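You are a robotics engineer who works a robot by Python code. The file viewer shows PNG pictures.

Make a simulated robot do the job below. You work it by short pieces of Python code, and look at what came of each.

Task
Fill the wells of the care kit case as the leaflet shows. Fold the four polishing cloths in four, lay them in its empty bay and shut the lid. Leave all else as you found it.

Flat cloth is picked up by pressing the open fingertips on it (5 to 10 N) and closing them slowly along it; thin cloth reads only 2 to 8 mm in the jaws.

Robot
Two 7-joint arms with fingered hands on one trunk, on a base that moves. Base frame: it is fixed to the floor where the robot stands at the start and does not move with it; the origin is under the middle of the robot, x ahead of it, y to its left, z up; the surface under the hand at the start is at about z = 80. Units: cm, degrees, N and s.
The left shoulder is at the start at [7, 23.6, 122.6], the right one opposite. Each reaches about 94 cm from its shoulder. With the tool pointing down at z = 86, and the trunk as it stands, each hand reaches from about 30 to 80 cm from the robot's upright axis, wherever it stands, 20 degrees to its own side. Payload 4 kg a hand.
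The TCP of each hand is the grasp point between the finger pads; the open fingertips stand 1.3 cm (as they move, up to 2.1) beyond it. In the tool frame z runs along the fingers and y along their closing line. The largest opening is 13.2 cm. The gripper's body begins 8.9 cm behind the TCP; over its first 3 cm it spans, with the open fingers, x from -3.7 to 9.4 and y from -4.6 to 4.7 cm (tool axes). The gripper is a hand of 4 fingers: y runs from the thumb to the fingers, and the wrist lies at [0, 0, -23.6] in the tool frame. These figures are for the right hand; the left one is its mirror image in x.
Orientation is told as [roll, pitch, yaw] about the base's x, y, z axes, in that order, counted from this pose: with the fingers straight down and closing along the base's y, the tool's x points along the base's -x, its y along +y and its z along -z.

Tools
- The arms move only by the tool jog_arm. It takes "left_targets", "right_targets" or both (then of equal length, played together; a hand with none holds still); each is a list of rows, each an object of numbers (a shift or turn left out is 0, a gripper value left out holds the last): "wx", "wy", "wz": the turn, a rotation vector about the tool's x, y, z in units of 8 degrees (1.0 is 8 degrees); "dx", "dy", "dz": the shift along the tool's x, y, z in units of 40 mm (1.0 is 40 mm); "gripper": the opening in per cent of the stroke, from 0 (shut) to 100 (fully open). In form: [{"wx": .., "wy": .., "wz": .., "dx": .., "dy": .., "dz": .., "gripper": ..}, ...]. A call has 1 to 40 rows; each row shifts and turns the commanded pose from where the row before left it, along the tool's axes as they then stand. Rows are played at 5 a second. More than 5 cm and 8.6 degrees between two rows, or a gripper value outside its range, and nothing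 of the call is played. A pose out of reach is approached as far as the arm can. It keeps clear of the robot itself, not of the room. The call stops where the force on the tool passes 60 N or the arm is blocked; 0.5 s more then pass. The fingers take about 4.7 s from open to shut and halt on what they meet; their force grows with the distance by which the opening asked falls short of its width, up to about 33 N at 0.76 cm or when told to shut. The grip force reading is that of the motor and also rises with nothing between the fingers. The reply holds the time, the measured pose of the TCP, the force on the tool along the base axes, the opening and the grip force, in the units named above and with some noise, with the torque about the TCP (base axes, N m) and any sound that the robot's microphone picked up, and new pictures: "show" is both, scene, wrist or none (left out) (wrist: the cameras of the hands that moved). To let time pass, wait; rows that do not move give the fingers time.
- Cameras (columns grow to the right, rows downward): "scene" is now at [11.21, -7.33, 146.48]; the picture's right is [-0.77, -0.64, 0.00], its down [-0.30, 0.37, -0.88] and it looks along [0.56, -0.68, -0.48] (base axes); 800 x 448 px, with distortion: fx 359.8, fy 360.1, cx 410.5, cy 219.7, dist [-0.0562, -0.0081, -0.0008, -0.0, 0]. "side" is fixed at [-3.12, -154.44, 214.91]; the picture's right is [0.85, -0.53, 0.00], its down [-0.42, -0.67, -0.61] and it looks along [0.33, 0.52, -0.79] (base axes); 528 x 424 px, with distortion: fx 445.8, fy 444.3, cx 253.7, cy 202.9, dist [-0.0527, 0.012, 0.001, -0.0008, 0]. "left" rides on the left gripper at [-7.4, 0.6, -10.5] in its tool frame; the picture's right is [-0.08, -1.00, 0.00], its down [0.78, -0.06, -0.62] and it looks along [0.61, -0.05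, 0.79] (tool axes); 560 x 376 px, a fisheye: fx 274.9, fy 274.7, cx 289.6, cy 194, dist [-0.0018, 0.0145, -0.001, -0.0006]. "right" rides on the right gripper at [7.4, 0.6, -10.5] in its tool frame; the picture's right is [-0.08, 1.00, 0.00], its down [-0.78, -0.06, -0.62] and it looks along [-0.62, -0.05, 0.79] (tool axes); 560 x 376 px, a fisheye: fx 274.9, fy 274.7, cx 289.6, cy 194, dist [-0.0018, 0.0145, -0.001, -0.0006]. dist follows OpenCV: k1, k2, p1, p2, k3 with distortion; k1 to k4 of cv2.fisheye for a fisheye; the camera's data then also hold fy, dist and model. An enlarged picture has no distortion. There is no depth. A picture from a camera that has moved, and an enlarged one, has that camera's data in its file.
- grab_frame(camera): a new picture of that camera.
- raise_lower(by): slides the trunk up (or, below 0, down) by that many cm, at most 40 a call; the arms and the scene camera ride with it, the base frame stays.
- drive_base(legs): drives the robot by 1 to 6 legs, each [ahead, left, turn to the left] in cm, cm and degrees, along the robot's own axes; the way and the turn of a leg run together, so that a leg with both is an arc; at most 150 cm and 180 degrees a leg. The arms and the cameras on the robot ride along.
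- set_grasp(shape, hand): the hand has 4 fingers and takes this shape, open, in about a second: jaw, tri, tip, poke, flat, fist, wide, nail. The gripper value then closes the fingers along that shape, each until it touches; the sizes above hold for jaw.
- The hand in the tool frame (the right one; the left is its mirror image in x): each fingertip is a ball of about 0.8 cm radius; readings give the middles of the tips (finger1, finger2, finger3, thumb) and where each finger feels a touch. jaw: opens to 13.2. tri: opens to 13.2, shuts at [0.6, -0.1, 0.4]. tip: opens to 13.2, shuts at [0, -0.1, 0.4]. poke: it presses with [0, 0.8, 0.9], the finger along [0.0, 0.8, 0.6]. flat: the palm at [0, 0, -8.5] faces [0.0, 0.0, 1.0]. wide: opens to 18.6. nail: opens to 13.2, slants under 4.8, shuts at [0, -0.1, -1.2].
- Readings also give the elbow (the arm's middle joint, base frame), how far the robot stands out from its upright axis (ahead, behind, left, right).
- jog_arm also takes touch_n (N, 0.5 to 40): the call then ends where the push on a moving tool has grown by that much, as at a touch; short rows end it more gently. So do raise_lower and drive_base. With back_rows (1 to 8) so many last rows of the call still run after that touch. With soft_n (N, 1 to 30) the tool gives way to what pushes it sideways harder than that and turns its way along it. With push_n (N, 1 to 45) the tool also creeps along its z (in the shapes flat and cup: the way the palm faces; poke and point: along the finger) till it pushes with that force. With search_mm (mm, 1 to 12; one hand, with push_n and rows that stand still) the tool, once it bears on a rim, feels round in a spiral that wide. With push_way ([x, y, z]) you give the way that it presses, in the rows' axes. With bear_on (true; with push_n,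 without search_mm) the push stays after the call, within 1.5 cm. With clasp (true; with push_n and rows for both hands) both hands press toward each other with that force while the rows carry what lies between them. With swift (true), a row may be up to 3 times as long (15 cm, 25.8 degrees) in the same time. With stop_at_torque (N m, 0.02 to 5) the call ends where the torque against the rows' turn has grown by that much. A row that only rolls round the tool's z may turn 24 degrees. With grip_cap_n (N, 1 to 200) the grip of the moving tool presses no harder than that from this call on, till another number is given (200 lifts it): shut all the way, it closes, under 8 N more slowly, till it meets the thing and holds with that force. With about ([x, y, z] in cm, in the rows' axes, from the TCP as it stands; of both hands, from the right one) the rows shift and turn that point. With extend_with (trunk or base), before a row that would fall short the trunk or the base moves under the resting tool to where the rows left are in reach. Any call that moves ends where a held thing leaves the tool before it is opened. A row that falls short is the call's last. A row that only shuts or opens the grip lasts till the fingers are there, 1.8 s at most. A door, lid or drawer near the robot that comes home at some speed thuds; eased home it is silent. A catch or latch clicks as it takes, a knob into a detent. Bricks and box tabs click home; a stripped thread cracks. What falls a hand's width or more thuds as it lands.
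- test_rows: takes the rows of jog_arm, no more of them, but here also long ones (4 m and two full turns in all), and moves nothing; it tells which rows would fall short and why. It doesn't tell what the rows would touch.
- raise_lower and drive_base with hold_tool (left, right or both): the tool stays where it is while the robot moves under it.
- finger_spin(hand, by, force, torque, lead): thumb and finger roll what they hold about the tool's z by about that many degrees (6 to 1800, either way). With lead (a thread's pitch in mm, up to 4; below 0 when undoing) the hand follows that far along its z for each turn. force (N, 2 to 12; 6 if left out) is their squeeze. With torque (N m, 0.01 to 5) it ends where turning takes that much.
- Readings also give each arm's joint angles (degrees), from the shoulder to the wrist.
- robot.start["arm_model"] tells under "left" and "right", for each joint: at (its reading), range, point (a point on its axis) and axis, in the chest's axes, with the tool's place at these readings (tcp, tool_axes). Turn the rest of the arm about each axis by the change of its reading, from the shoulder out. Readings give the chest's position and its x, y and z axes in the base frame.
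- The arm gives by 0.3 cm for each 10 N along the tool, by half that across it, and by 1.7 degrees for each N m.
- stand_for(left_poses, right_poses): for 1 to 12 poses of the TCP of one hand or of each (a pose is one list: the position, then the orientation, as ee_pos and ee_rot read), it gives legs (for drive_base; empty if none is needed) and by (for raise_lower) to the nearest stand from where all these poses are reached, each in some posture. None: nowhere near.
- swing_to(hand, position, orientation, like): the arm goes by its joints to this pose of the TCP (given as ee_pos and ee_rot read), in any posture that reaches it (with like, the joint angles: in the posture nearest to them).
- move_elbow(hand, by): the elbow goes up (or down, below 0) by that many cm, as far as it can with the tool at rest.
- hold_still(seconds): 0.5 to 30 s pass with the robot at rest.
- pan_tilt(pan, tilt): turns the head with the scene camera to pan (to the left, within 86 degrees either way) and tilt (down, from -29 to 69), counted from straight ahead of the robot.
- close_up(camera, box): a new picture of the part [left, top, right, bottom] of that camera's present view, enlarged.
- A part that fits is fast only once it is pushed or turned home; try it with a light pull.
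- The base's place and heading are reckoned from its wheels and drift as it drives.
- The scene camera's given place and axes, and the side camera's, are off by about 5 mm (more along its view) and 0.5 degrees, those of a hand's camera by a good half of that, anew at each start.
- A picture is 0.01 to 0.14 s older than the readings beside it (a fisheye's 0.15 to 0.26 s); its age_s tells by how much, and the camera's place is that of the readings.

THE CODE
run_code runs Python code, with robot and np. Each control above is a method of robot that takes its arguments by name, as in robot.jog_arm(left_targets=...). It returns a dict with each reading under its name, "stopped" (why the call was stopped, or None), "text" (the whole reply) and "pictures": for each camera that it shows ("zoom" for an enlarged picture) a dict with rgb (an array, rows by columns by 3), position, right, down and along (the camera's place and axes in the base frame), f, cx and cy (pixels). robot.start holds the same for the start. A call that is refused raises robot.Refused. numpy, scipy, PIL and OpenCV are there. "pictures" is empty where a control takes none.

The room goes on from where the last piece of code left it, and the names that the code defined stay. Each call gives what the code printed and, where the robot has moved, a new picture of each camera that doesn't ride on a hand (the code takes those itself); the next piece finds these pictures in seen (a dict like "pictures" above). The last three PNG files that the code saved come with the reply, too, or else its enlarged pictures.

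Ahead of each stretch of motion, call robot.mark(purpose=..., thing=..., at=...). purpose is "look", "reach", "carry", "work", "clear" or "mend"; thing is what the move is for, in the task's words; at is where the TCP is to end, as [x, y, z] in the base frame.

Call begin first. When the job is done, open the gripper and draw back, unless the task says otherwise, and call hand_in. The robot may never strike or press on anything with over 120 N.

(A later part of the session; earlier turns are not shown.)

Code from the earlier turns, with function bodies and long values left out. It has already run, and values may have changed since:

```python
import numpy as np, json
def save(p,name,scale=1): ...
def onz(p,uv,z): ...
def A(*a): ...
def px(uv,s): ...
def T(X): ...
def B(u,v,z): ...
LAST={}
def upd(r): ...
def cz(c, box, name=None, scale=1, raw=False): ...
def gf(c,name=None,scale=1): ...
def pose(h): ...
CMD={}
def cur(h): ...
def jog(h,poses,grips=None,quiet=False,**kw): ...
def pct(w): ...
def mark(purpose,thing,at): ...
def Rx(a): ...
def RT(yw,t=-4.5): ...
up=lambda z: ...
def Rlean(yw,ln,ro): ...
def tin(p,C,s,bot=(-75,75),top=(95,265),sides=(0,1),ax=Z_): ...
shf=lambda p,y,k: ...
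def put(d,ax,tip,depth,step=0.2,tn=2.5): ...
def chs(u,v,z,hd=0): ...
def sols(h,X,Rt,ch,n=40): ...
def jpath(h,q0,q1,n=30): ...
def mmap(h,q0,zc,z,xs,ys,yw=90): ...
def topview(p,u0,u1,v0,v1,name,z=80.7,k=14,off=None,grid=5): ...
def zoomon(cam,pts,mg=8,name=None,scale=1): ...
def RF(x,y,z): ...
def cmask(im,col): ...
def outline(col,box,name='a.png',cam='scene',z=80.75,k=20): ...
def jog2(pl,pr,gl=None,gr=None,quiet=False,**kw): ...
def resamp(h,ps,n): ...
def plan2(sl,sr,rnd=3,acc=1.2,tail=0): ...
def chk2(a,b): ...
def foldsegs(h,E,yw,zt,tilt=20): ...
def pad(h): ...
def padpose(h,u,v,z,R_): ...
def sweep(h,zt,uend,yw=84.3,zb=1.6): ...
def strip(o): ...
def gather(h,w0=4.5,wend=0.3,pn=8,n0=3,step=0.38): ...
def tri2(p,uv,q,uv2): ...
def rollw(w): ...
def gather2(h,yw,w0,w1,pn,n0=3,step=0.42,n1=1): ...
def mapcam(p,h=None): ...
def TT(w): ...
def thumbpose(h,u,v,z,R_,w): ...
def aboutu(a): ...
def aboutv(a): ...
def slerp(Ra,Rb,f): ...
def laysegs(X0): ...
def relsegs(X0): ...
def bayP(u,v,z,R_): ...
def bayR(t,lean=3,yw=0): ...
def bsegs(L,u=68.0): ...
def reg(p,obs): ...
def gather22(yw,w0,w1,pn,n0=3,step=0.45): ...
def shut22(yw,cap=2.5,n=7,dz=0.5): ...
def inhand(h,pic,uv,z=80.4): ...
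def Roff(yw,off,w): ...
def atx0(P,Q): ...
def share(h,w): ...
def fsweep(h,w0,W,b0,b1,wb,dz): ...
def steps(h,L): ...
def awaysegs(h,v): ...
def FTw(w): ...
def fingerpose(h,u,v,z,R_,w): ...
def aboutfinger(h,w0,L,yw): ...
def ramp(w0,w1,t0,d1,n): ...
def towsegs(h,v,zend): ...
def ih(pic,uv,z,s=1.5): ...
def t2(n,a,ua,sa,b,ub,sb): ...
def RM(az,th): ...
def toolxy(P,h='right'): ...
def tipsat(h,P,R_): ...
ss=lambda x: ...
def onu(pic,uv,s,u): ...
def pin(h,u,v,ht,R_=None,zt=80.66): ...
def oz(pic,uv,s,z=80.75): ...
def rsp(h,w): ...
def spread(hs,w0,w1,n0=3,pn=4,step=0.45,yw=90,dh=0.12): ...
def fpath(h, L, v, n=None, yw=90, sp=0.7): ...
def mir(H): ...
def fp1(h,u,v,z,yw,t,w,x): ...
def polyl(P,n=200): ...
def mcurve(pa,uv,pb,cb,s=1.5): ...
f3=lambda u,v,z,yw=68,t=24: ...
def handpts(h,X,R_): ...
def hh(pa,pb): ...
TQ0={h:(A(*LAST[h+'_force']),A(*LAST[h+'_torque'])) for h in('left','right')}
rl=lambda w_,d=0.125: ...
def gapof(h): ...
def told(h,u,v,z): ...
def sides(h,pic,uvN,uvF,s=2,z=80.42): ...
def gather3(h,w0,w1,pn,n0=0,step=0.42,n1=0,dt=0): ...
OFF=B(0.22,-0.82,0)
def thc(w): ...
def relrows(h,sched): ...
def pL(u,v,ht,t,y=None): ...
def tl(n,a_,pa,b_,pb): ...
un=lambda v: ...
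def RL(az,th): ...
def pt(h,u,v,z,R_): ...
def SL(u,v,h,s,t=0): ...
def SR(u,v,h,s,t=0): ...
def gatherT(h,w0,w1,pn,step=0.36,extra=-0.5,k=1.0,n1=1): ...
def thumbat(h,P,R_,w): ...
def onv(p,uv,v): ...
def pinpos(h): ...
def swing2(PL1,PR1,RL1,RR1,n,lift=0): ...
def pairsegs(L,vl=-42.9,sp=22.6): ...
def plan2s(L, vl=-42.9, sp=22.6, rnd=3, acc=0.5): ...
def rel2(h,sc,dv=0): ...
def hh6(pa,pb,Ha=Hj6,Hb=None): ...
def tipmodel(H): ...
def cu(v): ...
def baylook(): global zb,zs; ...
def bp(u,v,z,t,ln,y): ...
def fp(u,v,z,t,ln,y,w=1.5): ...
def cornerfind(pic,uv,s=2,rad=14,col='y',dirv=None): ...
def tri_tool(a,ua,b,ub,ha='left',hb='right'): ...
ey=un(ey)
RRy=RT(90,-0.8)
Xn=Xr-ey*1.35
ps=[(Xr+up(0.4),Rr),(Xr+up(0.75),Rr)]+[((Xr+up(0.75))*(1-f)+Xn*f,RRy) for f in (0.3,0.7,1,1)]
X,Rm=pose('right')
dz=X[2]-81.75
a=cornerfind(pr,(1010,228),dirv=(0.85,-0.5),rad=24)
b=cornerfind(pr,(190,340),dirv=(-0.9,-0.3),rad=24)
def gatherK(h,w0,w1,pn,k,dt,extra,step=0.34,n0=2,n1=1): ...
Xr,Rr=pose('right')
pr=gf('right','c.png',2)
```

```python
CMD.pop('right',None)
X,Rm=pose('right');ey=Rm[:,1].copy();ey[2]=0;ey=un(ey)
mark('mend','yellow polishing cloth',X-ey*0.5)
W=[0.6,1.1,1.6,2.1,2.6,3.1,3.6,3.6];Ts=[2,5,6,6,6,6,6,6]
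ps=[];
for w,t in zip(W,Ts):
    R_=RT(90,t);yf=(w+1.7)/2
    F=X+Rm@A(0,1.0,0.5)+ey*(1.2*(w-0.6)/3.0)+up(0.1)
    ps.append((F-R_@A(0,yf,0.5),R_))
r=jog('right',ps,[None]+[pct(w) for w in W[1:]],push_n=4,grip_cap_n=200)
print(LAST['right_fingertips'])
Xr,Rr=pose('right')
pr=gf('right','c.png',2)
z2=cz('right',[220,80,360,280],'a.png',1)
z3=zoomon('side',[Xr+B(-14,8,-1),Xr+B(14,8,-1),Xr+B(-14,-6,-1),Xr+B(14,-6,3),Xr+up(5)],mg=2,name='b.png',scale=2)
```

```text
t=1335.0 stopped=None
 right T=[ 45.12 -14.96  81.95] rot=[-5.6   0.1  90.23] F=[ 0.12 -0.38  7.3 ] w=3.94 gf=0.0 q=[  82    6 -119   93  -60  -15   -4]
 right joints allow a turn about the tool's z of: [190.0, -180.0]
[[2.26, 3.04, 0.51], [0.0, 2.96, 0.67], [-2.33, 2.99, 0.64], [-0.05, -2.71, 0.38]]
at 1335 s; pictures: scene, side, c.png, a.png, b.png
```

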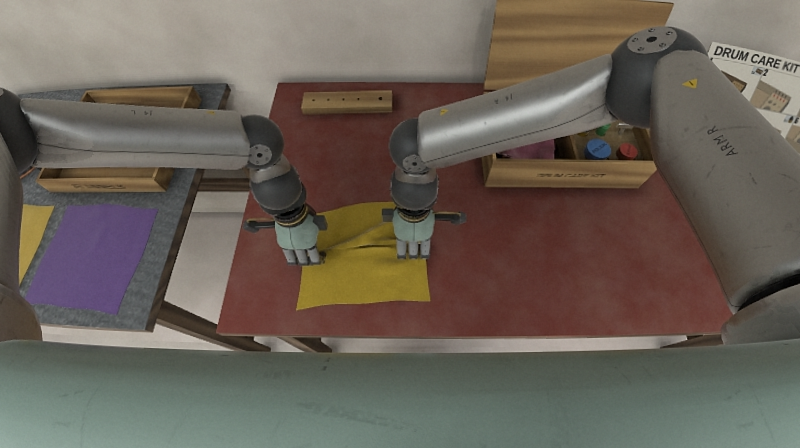

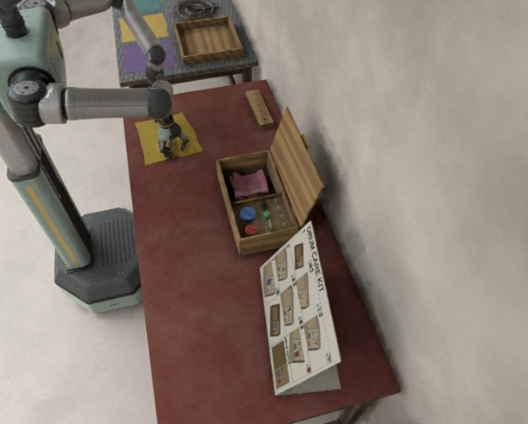

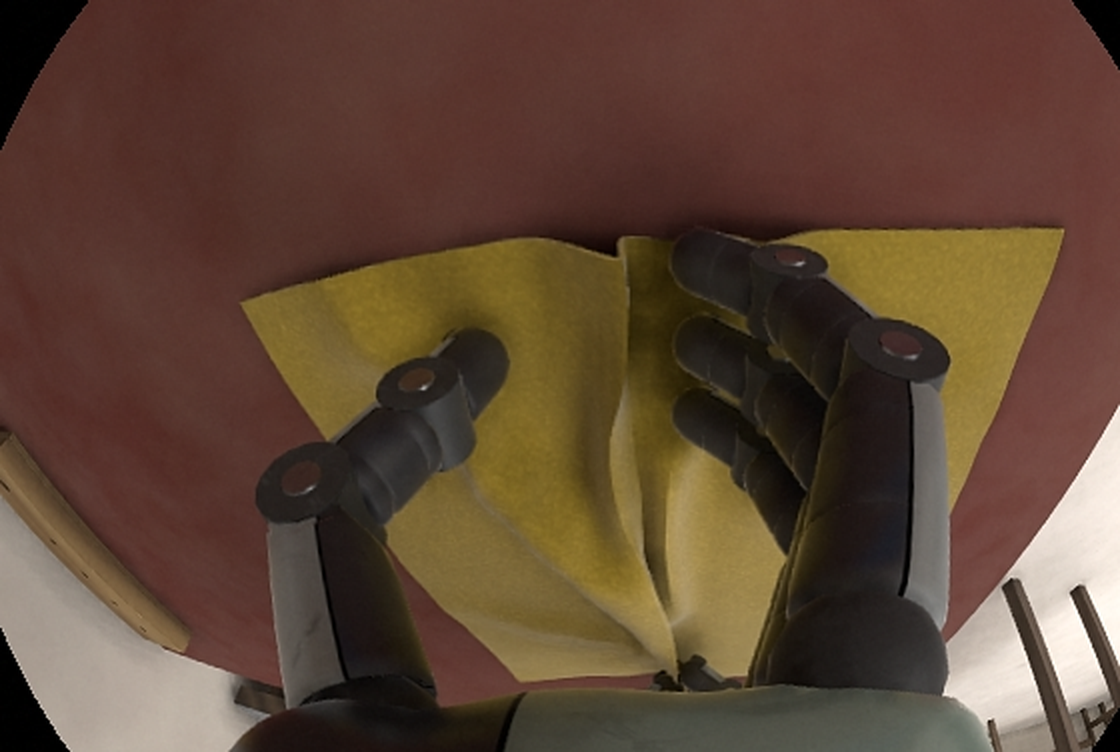

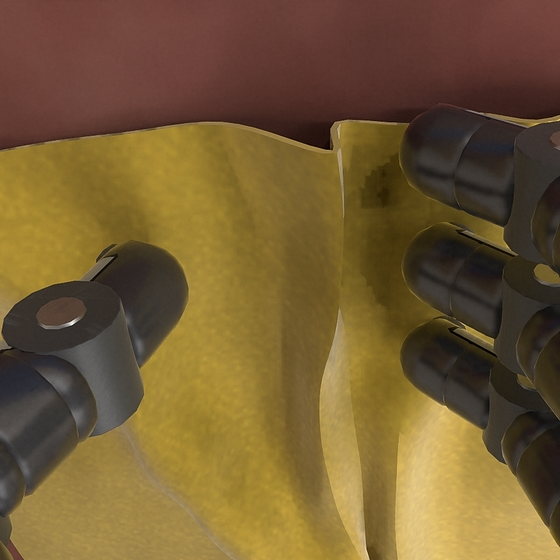

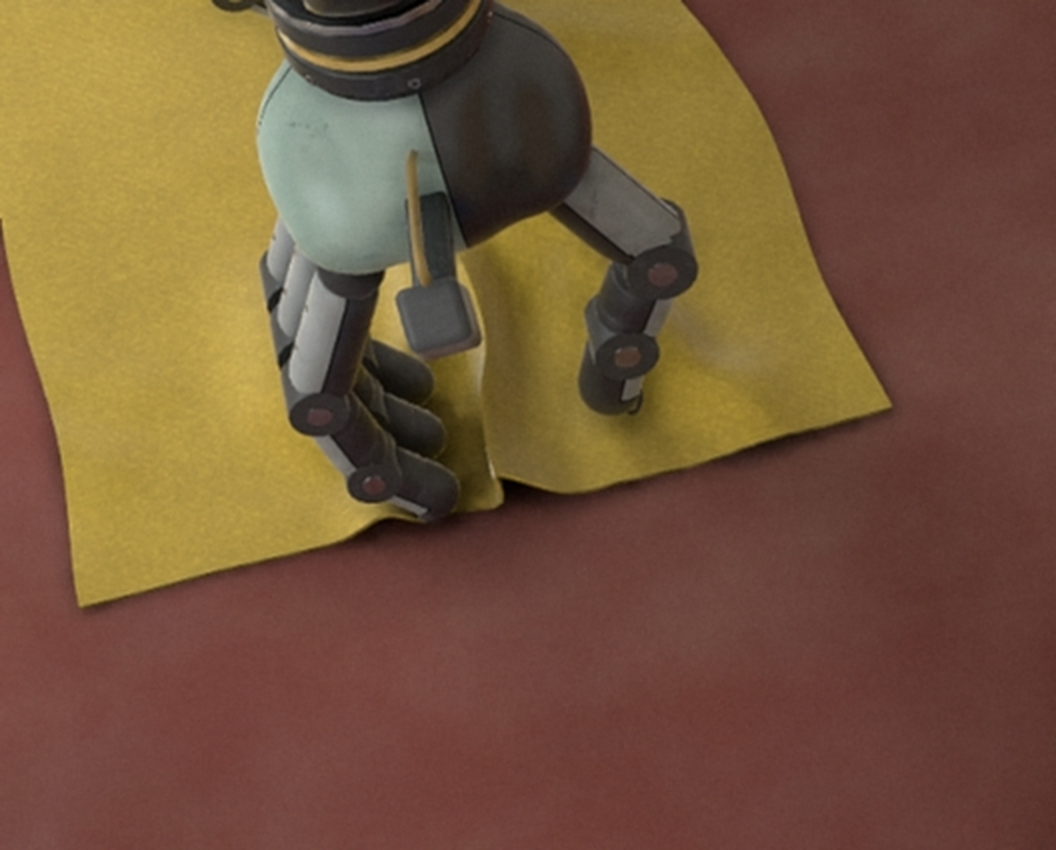

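```python
a=cornerfind(pr,(1064,229),dirv=(0.85,-0.5),rad=14);b=cornerfind(pr,(241,302),dirv=(-0.9,-0.3),rad=14)
Xr,Rr=pose('right');R0_=RT(90,0)
def rel(P): return (R0_.T@(P-Xr)).round(2)
print('near',rel(onz(pr,px(a,2),80.42)),'far',rel(onz(pr,px(b,2),80.42)))
for n,uv in dict(foot_near=(340,122),foot_far=(215,122)).items(): print(n,rel(onz(z2,px(uv,1),80.42)))
for n,uv in dict(crest_edge=(335,150),crest_mid=(340,290),crest_in=(322,400)).items(): print(n,[rel(onz(z2,px(uv,1),80.42+h)) for h in (1.0,1.5)])
print('tips',[rel(Xr+Rr@A(*t)) for t in LAST['right_fingertips']])
for n,uv in dict(near=(80,606),foot=(500,505),crest=(497,477),ffoot=(570,493),far=(892,408)).items(): print(n,[T(onz(z3,px(uv,2),80.7+h)) for h in (0,1.3)])
```

```text
near [ 3.54 13.46  1.53] far [  1.76 -10.56   1.53]
foot_near [2.71 1.18 1.53]
foot_far [ 2.81 -1.07  1.53]
crest_edge [array([2.64, 1.11, 0.53]), array([2.87, 1.14, 0.03])]
crest_mid [array([-0.25,  1.11,  0.53]), array([0.11, 1.13, 0.03])]
crest_in [array([-3.2 ,  0.63,  0.53]), array([-2.71,  0.67,  0.03])]
tips [array([2.27, 2.97, 0.8 ]), array([0.01, 2.88, 0.96]), array([-2.32,  2.92,  0.93]), array([-0.06, -2.73,  0.11])]
near [array([ 31.42, -18.02,  80.7 ]), array([ 31.54, -19.28,  82.  ])]
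foot [array([ 43.8 , -17.02,  80.7 ]), array([ 43.8 , -18.29,  82.  ])]
crest [array([ 43.87, -15.87,  80.7 ]), array([ 43.87, -17.15,  82.  ])]
ffoot [array([ 45.87, -17.04,  80.7 ]), array([ 45.85, -18.32,  82.  ])]
far [array([ 55.68, -15.95,  80.7 ]), array([ 55.57, -17.24,  82.  ])]
at 1335 s; pictures: none, as the robot has not moved
```

```python
CMD.pop('right',None)
X,Rm=pose('right');F=X+Rm@A(0,2.95,0.55);F[2]+=0.35
mark('work','yellow polishing cloth',X)
ps=[];W=[3.9,3.3,2.75,2.75,2.75,2.75];Ts=[5.6,5.6,5.0,2.5,0,-1.2]
for w,t in zip(W,Ts):
    R_=RT(90,t);ps.append((F-R_@A(0,(w+1.7)/2,0.5),R_))
r=jog('right',ps,[None,pct(3.3),pct(2.75),None,None,None],grip_cap_n=200)
print(LAST['right_fingertips'])
X,Rm=pose('right');CMD.pop('right',None);dz=max(X[2]-81.7,0)
r=jog('right',[(X-up(dz),Rm)]*4,push_n=7.5,bear_on=True)
share('right',2.75)
Xr,Rr=pose('right')
z2=cz('right',[220,80,360,280],'a.png',1)
z3=zoomon('side',[Xr+B(-8,8,-1),Xr+B(8,8,-1),Xr+B(-8,-6,-1),Xr+B(8,-6,3),Xr+up(5)],mg=2,name='b.png',scale=2)
```

```text
t=1336.6 stopped=None
 right T=[ 44.5  -15.08  81.69] rot=[ 0.7   0.3  89.83] F=[0.1  0.03 0.  ] w=2.75 gf=0.0 q=[  82    6 -118   89  -61   -7   -7]
 right joints allow a turn about the tool's z of: [190.0, -180.0]
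[[2.33, 2.09, 0.49], [0.05, 2.15, 0.51], [-2.26, 2.08, 0.54], [0.01, -2.29, 0.26]]
t=1337.8 stopped=None
 right T=[ 44.6  -15.05  81.63] rot=[ 0.4   0.3  89.73] F=[-0.18 -1.42  6.9 ] w=2.78 gf=0.2 q=[  81    6 -118   88  -61   -8   -7]
 right joints allow a turn about the tool's z of: [190.0, -180.0]
right Fz 7.2 Fy 0.6 centre of pressure y -2.51 of +- 2.3 [[2.3, 2.2, 0.53], [0.05, 2.15, 0.51], [-2.3, 2.13, 0.53], [-0.05, -2.23, 0.28]]
at 1338 s; pictures: scene, side, a.png, b.png
```

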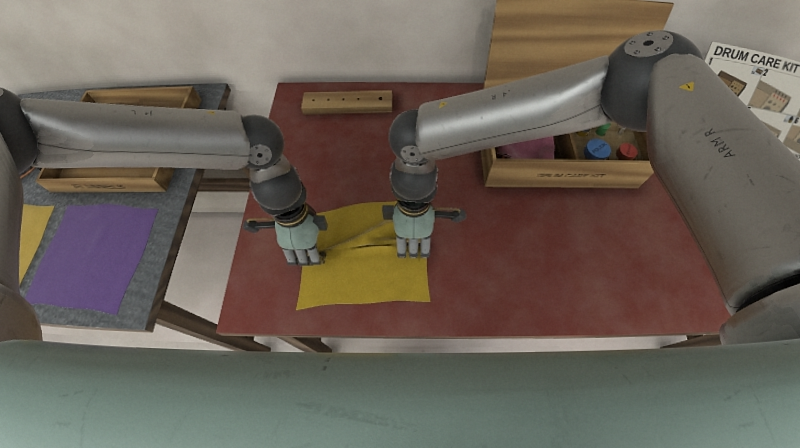

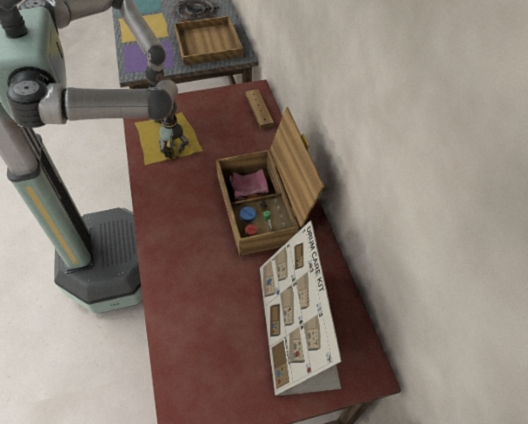

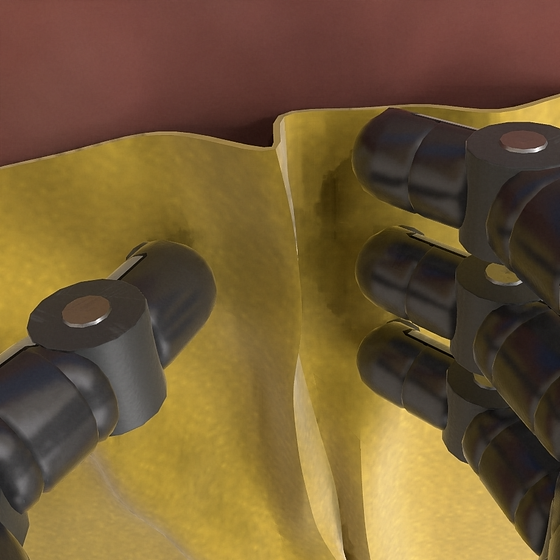

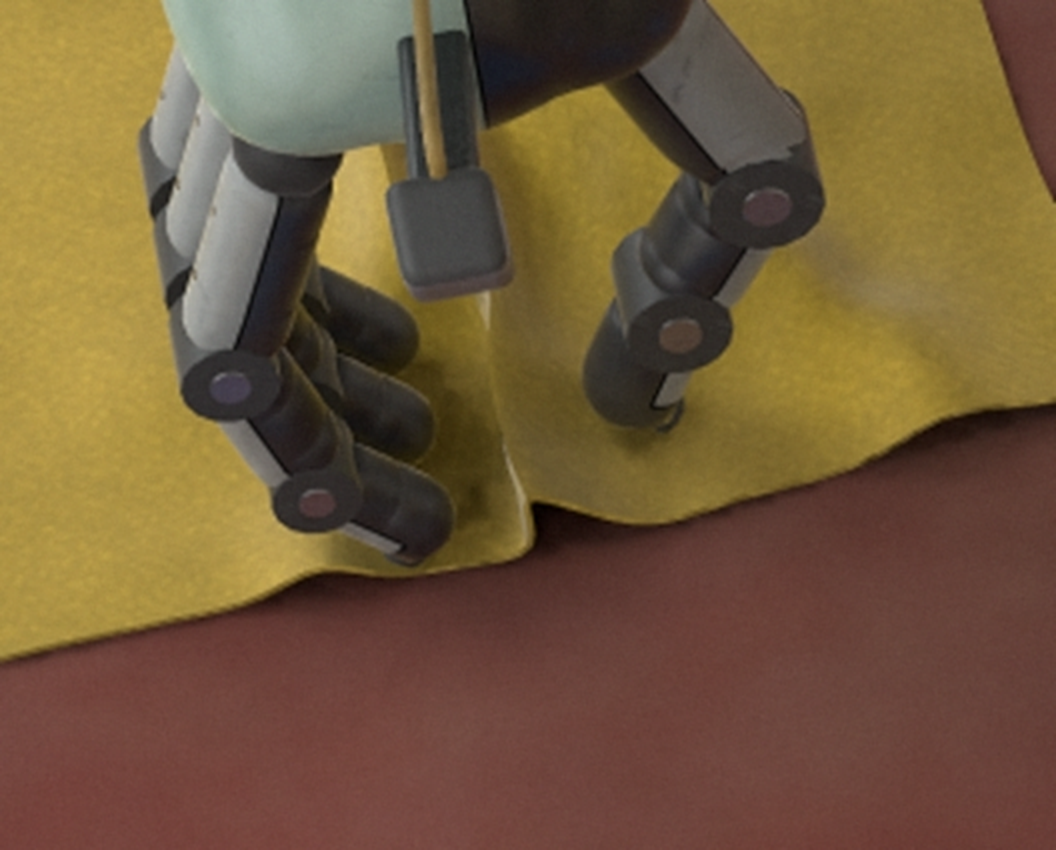

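```python
CMD.pop('right',None);X,Rm=pose('right');ey=Rm[:,1].copy();ey[2]=0;ey=un(ey)
ps=[(X+ey*d,Rm@Rx(t)) for d,t in ((0.2,0),(0.45,-0.1),(0.7,-0.3),(0.9,-0.4),(0.9,-0.4))]
r=jog('right',ps,[None,pct(2.4),None,pct(2.05),None],push_n=6,grip_cap_n=200)
share('right',2.05)
Xr,Rr=pose('right')
z2=cz('right',[220,80,360,280],'a.png',1)
z3=zoomon('side',[Xr+B(-8,8,-1),Xr+B(8,8,-1),Xr+B(-8,-6,-1),Xr+B(8,-6,3),Xr+up(5)],mg=2,name='b.png',scale=2)
```

```text
t=1339.3 stopped=None
 right T=[ 43.63 -14.99  81.45] rot=[ 1.3   0.4  89.73] F=[ 0.68 -0.83  7.  ] w=1.15 gf=2.3 q=[  81    6 -118   89  -62   -7   -7]
 right joints allow a turn about the tool's z of: [190.0, -180.0]
right Fz 7.3 Fy -0.1 centre of pressure y -0.1 of +- 2.0 [[2.26, 1.09, 0.32], [0.06, 1.24, 0.46], [-2.32, 1.08, 0.37], [-0.02, -0.9, 0.09]]
at 1339 s; pictures: scene, side, a.png, b.png
```

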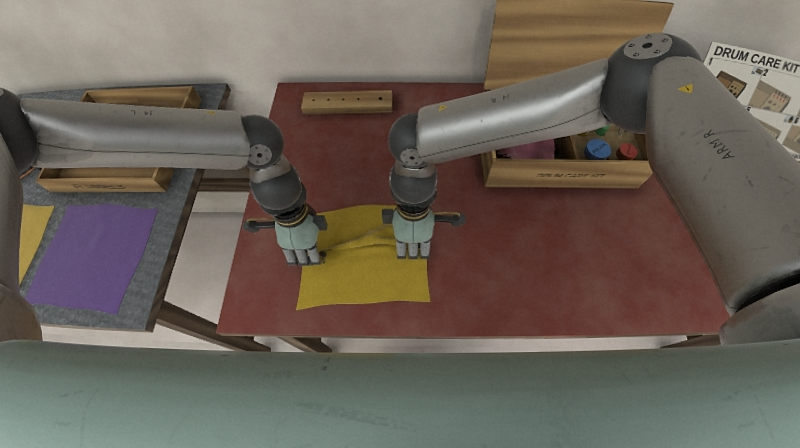

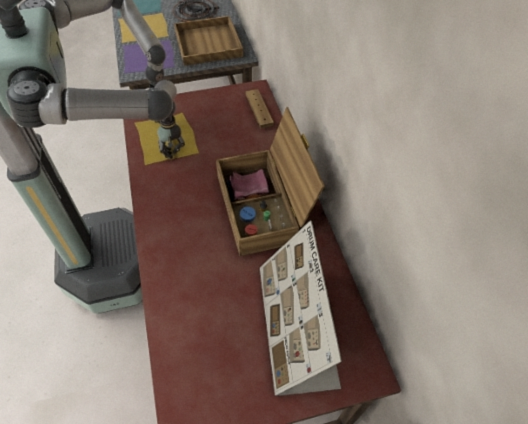

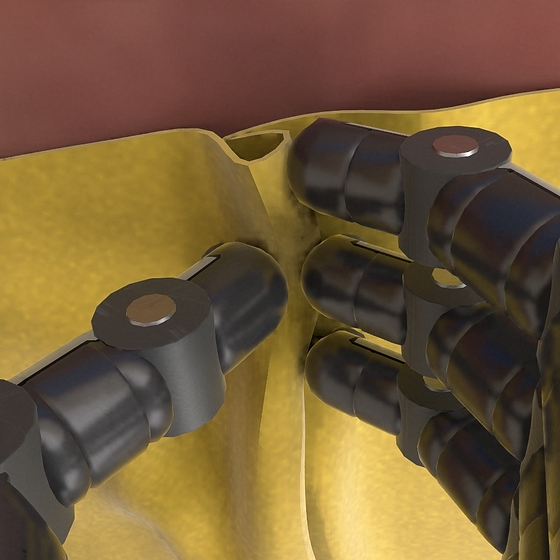

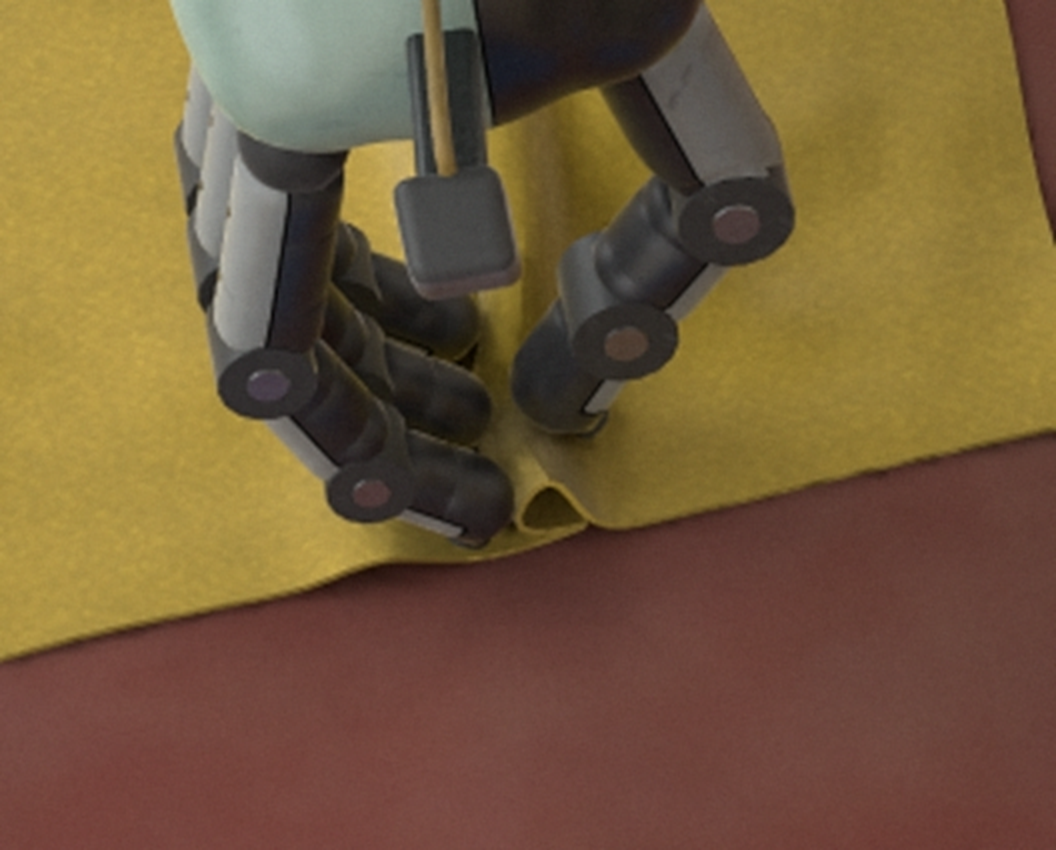

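```python
upd(robot.hold_still(seconds=0.5));print(LAST['right_fingertips'],LAST['right_force'])
pr=gf('right');a=cornerfind(pr,(985,205),dirv=(0.85,-0.5),rad=26);b=cornerfind(pr,(205,315),dirv=(-0.9,-0.3),rad=26);print(a,b);sR=sides('right',pr,a,b);save(pr,'c.png',2)
```

```text
[[2.26, 1.09, 0.32], [0.06, 1.24, 0.46], [-2.32, 1.08, 0.37], [-0.02, -1.02, 0.11]] [0.3, -0.5, 8.0]
(np.float64(999.68), np.float64(210.6)) (np.float64(208.28), np.float64(312.76))
right near (tool x,y,z) [ 3.5  12.    1.35] far [  2.41 -10.34   0.84] centre y 0.83 len 22.37
at 1340 s; pictures: scene, side, c.png
```

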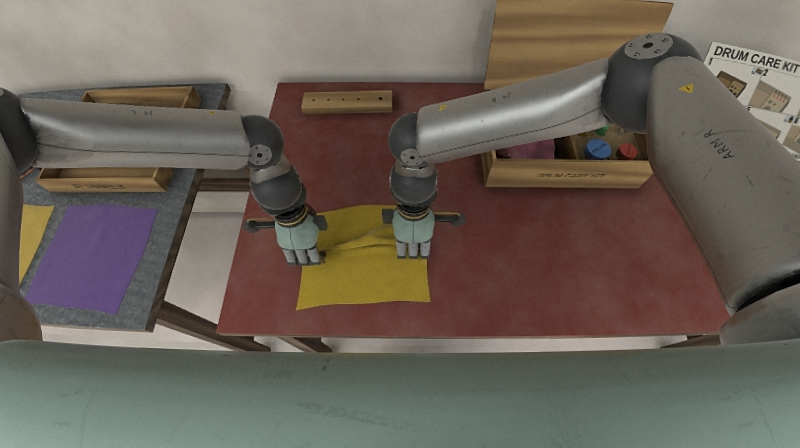

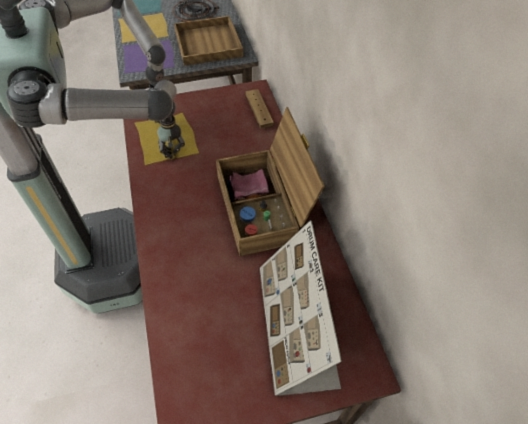

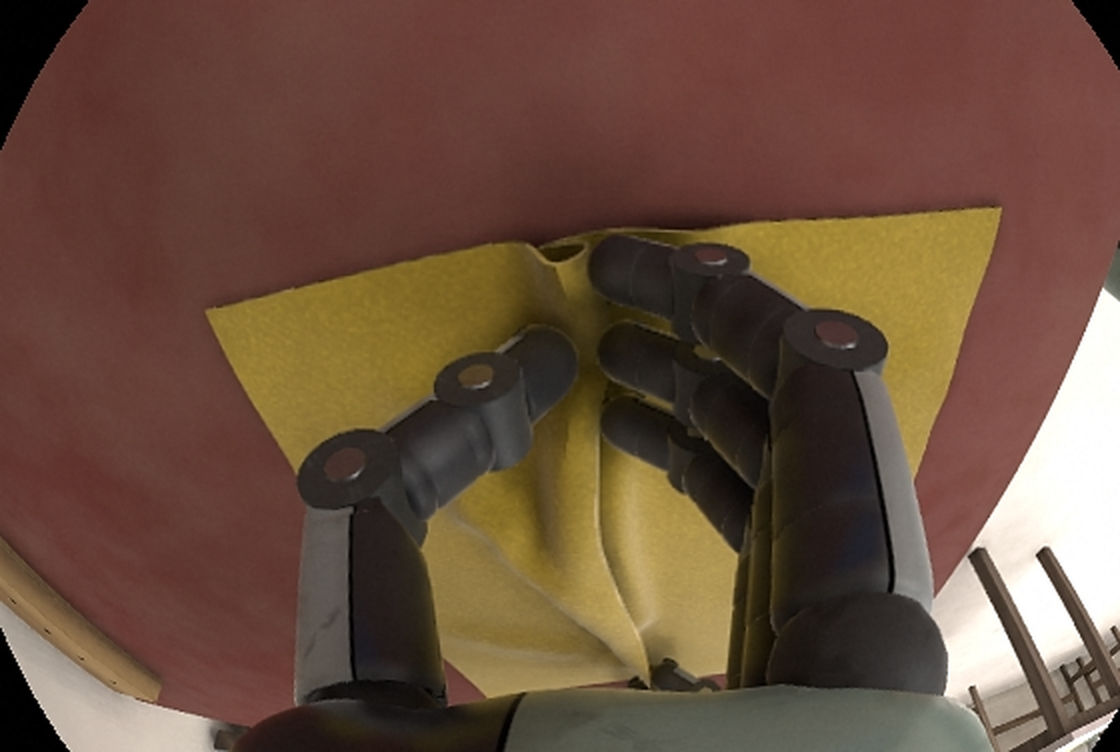

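```python
CMD.pop('right',None);X,Rm=pose('right');ey=Rm[:,1].copy();ey[2]=0;ey=un(ey)
mark('mend','yellow polishing cloth',X+ey*2)
W=[2.4,2.75,3.1,3.45,3.8,4.1,4.1,4.1];D=[0.35,0.75,1.1,1.4,1.65,1.9,2.0,2.0]
ps=[(X+ey*d,Rm@Rx(0.5*d/2)) for d in D]
r=jog('right',ps,[pct(w) for w in W],push_n=6,grip_cap_n=200)
share('right',4.1)
Xr,Rr=pose('right')
pr=gf('right','c.png',2);a=cornerfind(pr,(1020,225),dirv=(0.85,-0.5),rad=26);b=cornerfind(pr,(175,320),dirv=(-0.9,-0.3),rad=26);print(a,b);sR=sides('right',pr,a,b)
z2=cz('right',[220,80,360,280],'a.png',1)
z3=zoomon('side',[Xr+B(-8,8,-1),Xr+B(8,8,-1),Xr+B(-8,-6,-1),Xr+B(8,-6,3),Xr+up(5)],mg=2,name='b.png',scale=2)
```

```text
t=1341.9 stopped=None
 right T=[ 41.67 -15.03  81.31] rot=[ 0.7   0.2  89.63] F=[0.92 0.08 0.  ] w=2.82 gf=17.4 q=[  80    7 -118   93  -62  -10   -4]
 right joints allow a turn about the tool's z of: [180.0, -180.0]
right Fz 0.3 Fy -0.5 centre of pressure y 15.43 of +- 3.0 [[2.31, 1.6, 0.07], [0.04, 1.56, 0.12], [-2.3, 1.56, 0.09], [-0.01, -0.58, -0.69]]
(np.float64(1011.68), np.float64(250.6)) (np.float64(192.28), np.float64(298.76))
right near (tool x,y,z) [ 2.38 12.65  1.05] far [  2.96 -10.57   0.77] centre y 1.04 len 23.23
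at 1343 s; pictures: scene, side, c.png, a.png, b.png
```

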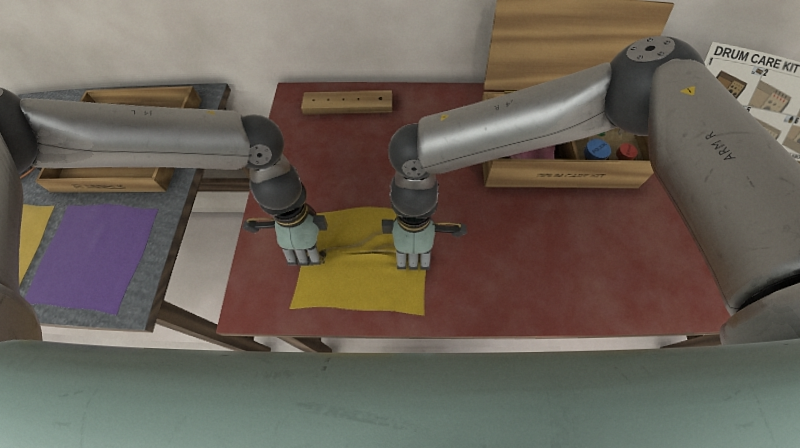

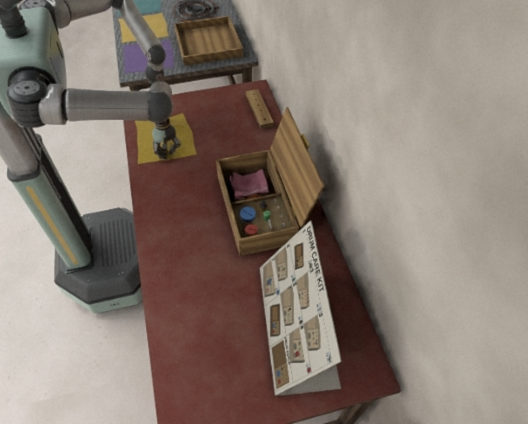

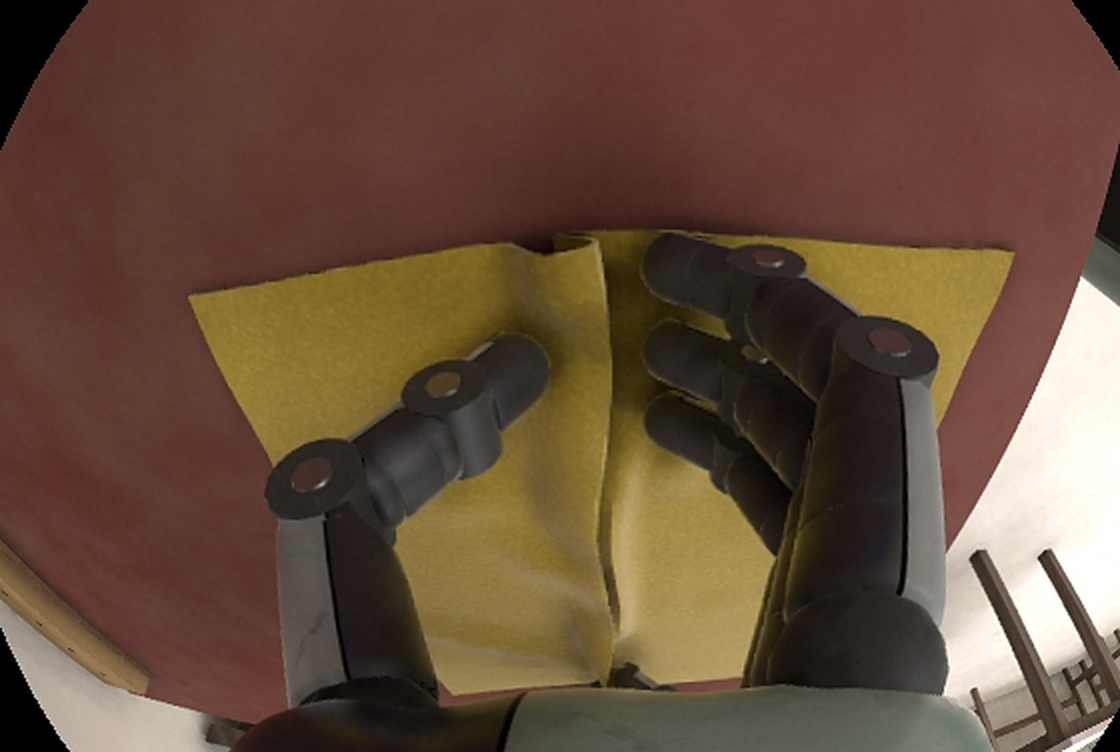

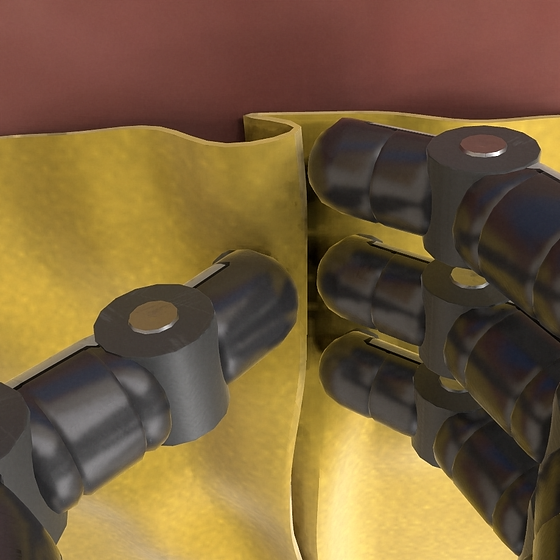

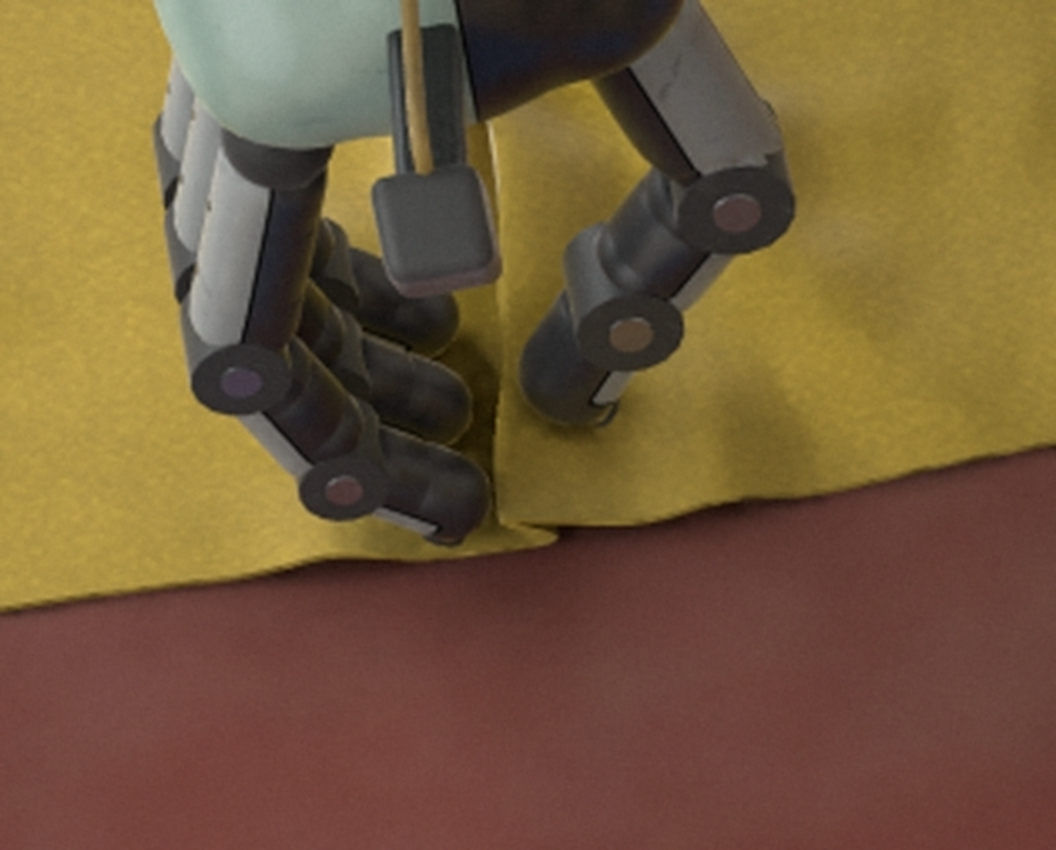

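```python
CMD.pop('right',None);X,Rm=pose('right')
r=jog('right',[(X+up(a),Rm) for a in (0.6,1.1,1.3,1.3)],[pct(4.4)]+[None]*3,grip_cap_n=200)
print(LAST['right_fingertips'])
Xr,Rr=pose('right')
pr=gf('right','c.png',2)
z=zoomon('scene',[B(25,13,80.7)+OFF,B(57,13,80.7)+OFF,B(25,-20,80.7)+OFF,B(57,-20,80.7)+OFF],mg=6,name='a.png')
z3=zoomon('side',[B(27,11,80.7)+OFF,B(56,11,80.7)+OFF,B(27,-20,80.7)+OFF,B(56,-20,80.7)+OFF],mg=3,name='b.png',scale=2)
```

```text
t=1343.6 stopped=None
 right T=[ 41.58 -15.01  82.58] rot=[ 0.8   0.2  89.63] F=[ 0.32 -0.   -0.5 ] w=4.42 gf=0.1 q=[  82    7 -117   95  -63  -10   -3]
 right joints allow a turn about the tool's z of: [180.0, -180.0]
[[2.28, 2.99, 0.47], [-0.03, 3.02, 0.55], [-2.32, 2.87, 0.45], [0.0, -3.09, 0.3]]
at 1344 s; pictures: scene, side, c.png, a.png, b.png
```

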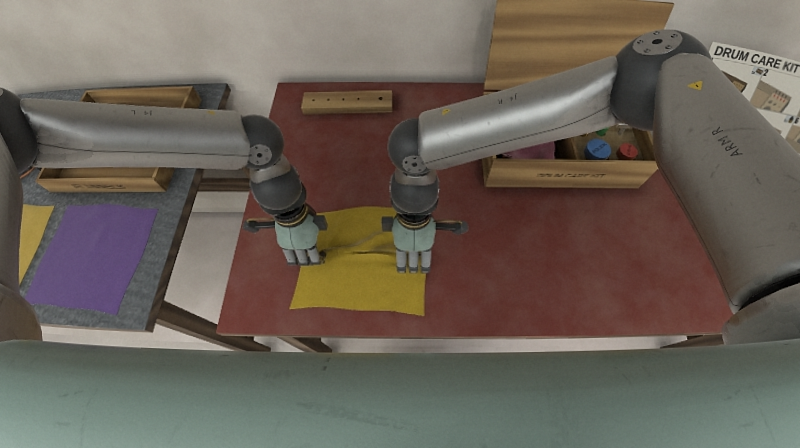

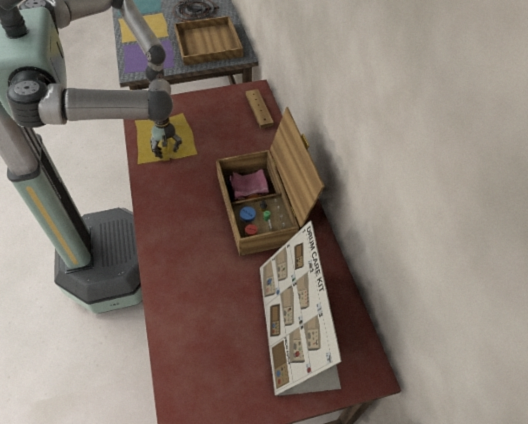

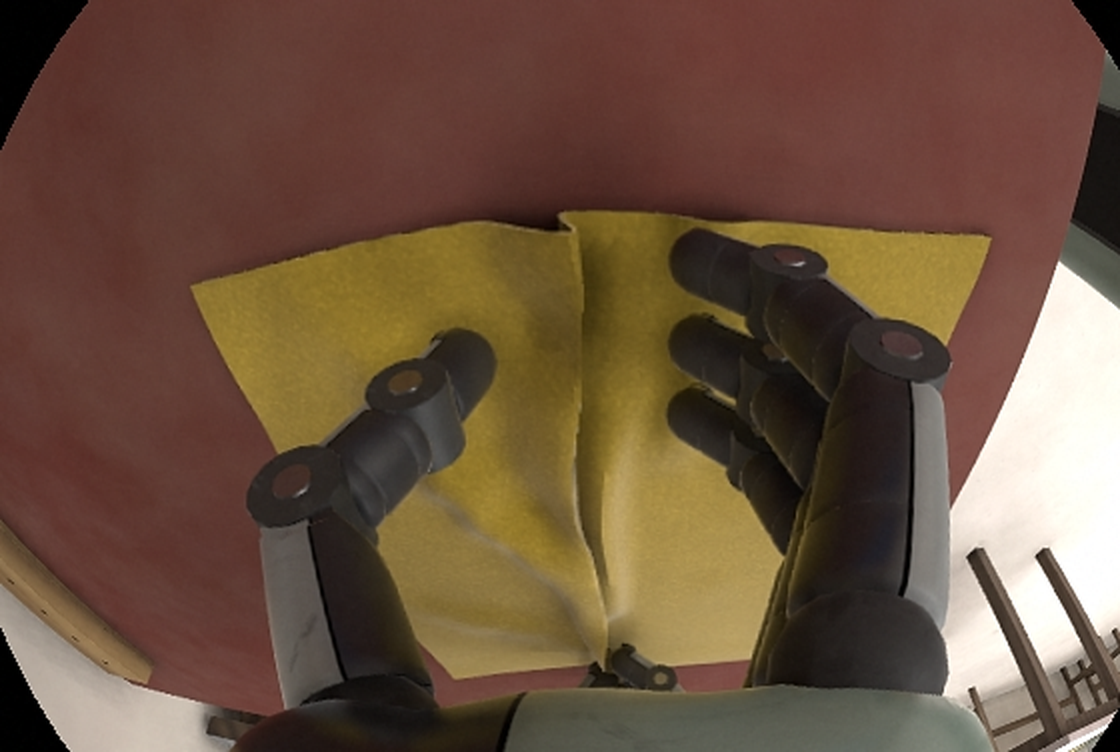

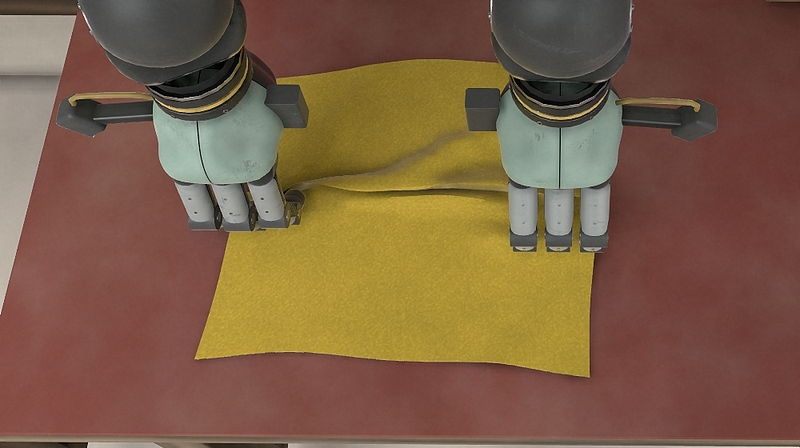

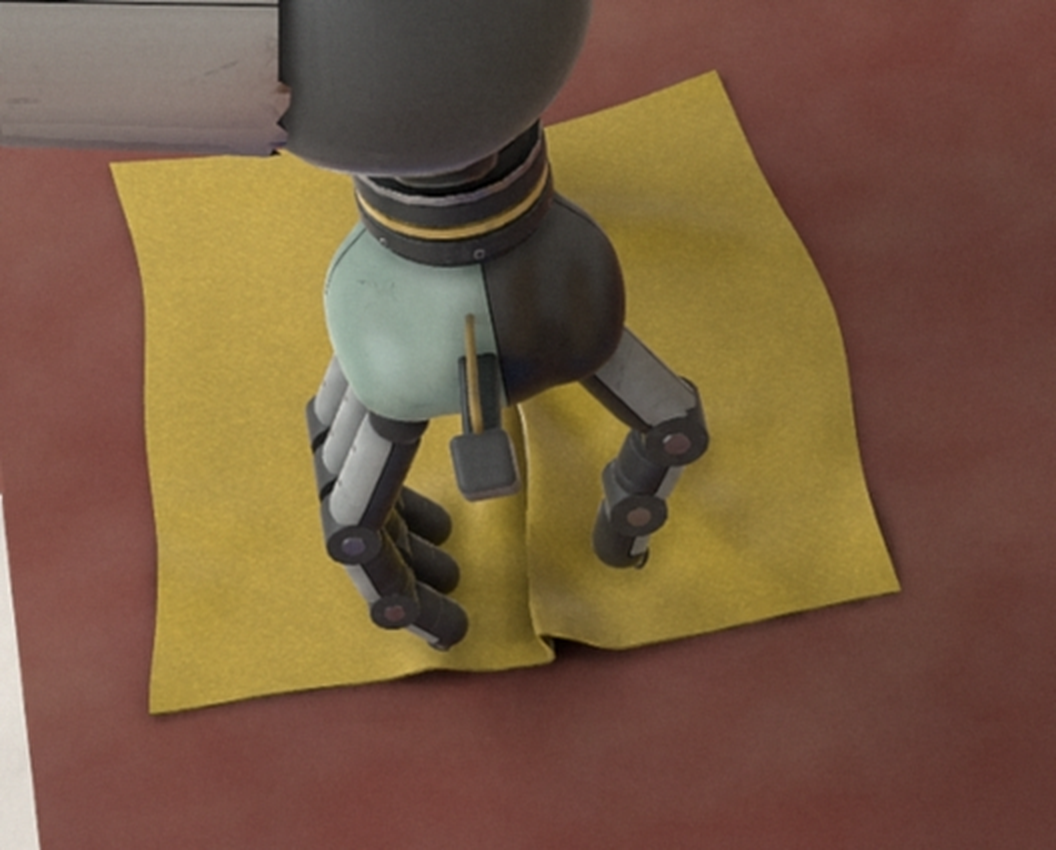

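```python
a=cornerfind(pr,(991,237),dirv=(0.85,-0.5),rad=14);b=cornerfind(pr,(191,287),dirv=(-0.9,-0.3),rad=14);sR=sides('right',pr,a,b)
CMD.pop('right',None);X,Rm=pose('right');ey=Rm[:,1].copy();ey[2]=0;ey=un(ey)
yth=sR[1][1]+9.5   # thumb centre 9.5 from the far corner
TH_=X+ey*yth;print(yth)
R_=RT(90,-5);thl=A(0,-3.68,0.33)
def thp(P,z,R_): 
    Q=P.copy();Q[2]=z;return (Q-R_@thl,R_)
mark('mend','yellow polishing cloth',thp(TH_-ey*3,81.3,R_)[0])
ps=[thp(X+ey*(-3.1+(yth+3.1)*f),82.25-0.55*f,RT(90,-0.8-4.2*f)) for f in (0.3,0.65,1,1)]
r=jog('right',ps,[pct(5.5)]+[None]*3,grip_cap_n=200)
TQ0['right']=(A(*LAST['right_force']),A(*LAST['right_torque']))
ps=[thp(TH_,81.45,R_),thp(TH_,81.35,R_),thp(TH_,81.35,R_)]+[thp(TH_-ey*d,81.35,R_) for d in (0.3,0.8,1.4,2.0,2.6,3.0,3.1)]
r=jog('right',ps,push_n=4.5)
share('right',5.5)
Xr,Rr=pose('right')
pr=gf('right','c.png',2)
z=zoomon('scene',[B(25,13,80.7)+OFF,B(57,13,80.7)+OFF,B(25,-20,80.7)+OFF,B(57,-20,80.7)+OFF],mg=6,name='a.png')
z3=zoomon('side',[Xr+B(-14,8,-1),Xr+B(14,8,-1),Xr+B(-14,-6,-1),Xr+B(14,-6,3),Xr+up(5)],mg=2,name='b.png',scale=2)
```

```text
right near (tool x,y,z) [ 2.21 12.68  2.34] far [  2.89 -11.51   2.01] centre y 0.58 len 24.2
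-2.01
t=1344.6 stopped=None
 right T=[ 39.99 -14.99  82.41] rot=[ 5.   -0.1  90.13] F=[ 0.47 -0.16 -0.2 ] w=5.47 gf=0.2 q=[  81    8 -116   94  -63   -6   -4]
 right joints allow a turn about the tool's z of: [180.0, -180.0]
t=1347.1 stopped=None
 right T=[ 43.01 -14.99  81.91] rot=[ 4.5  -0.1  90.03] F=[-2.97  0.1   7.4 ] w=5.6 gf=0.1 q=[  81    7 -117   88  -63   -4   -8]
 right_touch: [-, -, -, [0.09, -4.22, 1.42]]
 right joints allow a turn about the tool's z of: [190.0, -180.0]
right Fz 7.6 Fy 4.0 centre of pressure y -4.72 of +- 3.7 [[2.29, 3.48, 0.52], [-0.01, 3.5, 0.59], [-2.3, 3.48, 0.48], [-0.04, -3.81, 0.46]]
at 1347 s; pictures: scene, side, c.png, a.png, b.png
```

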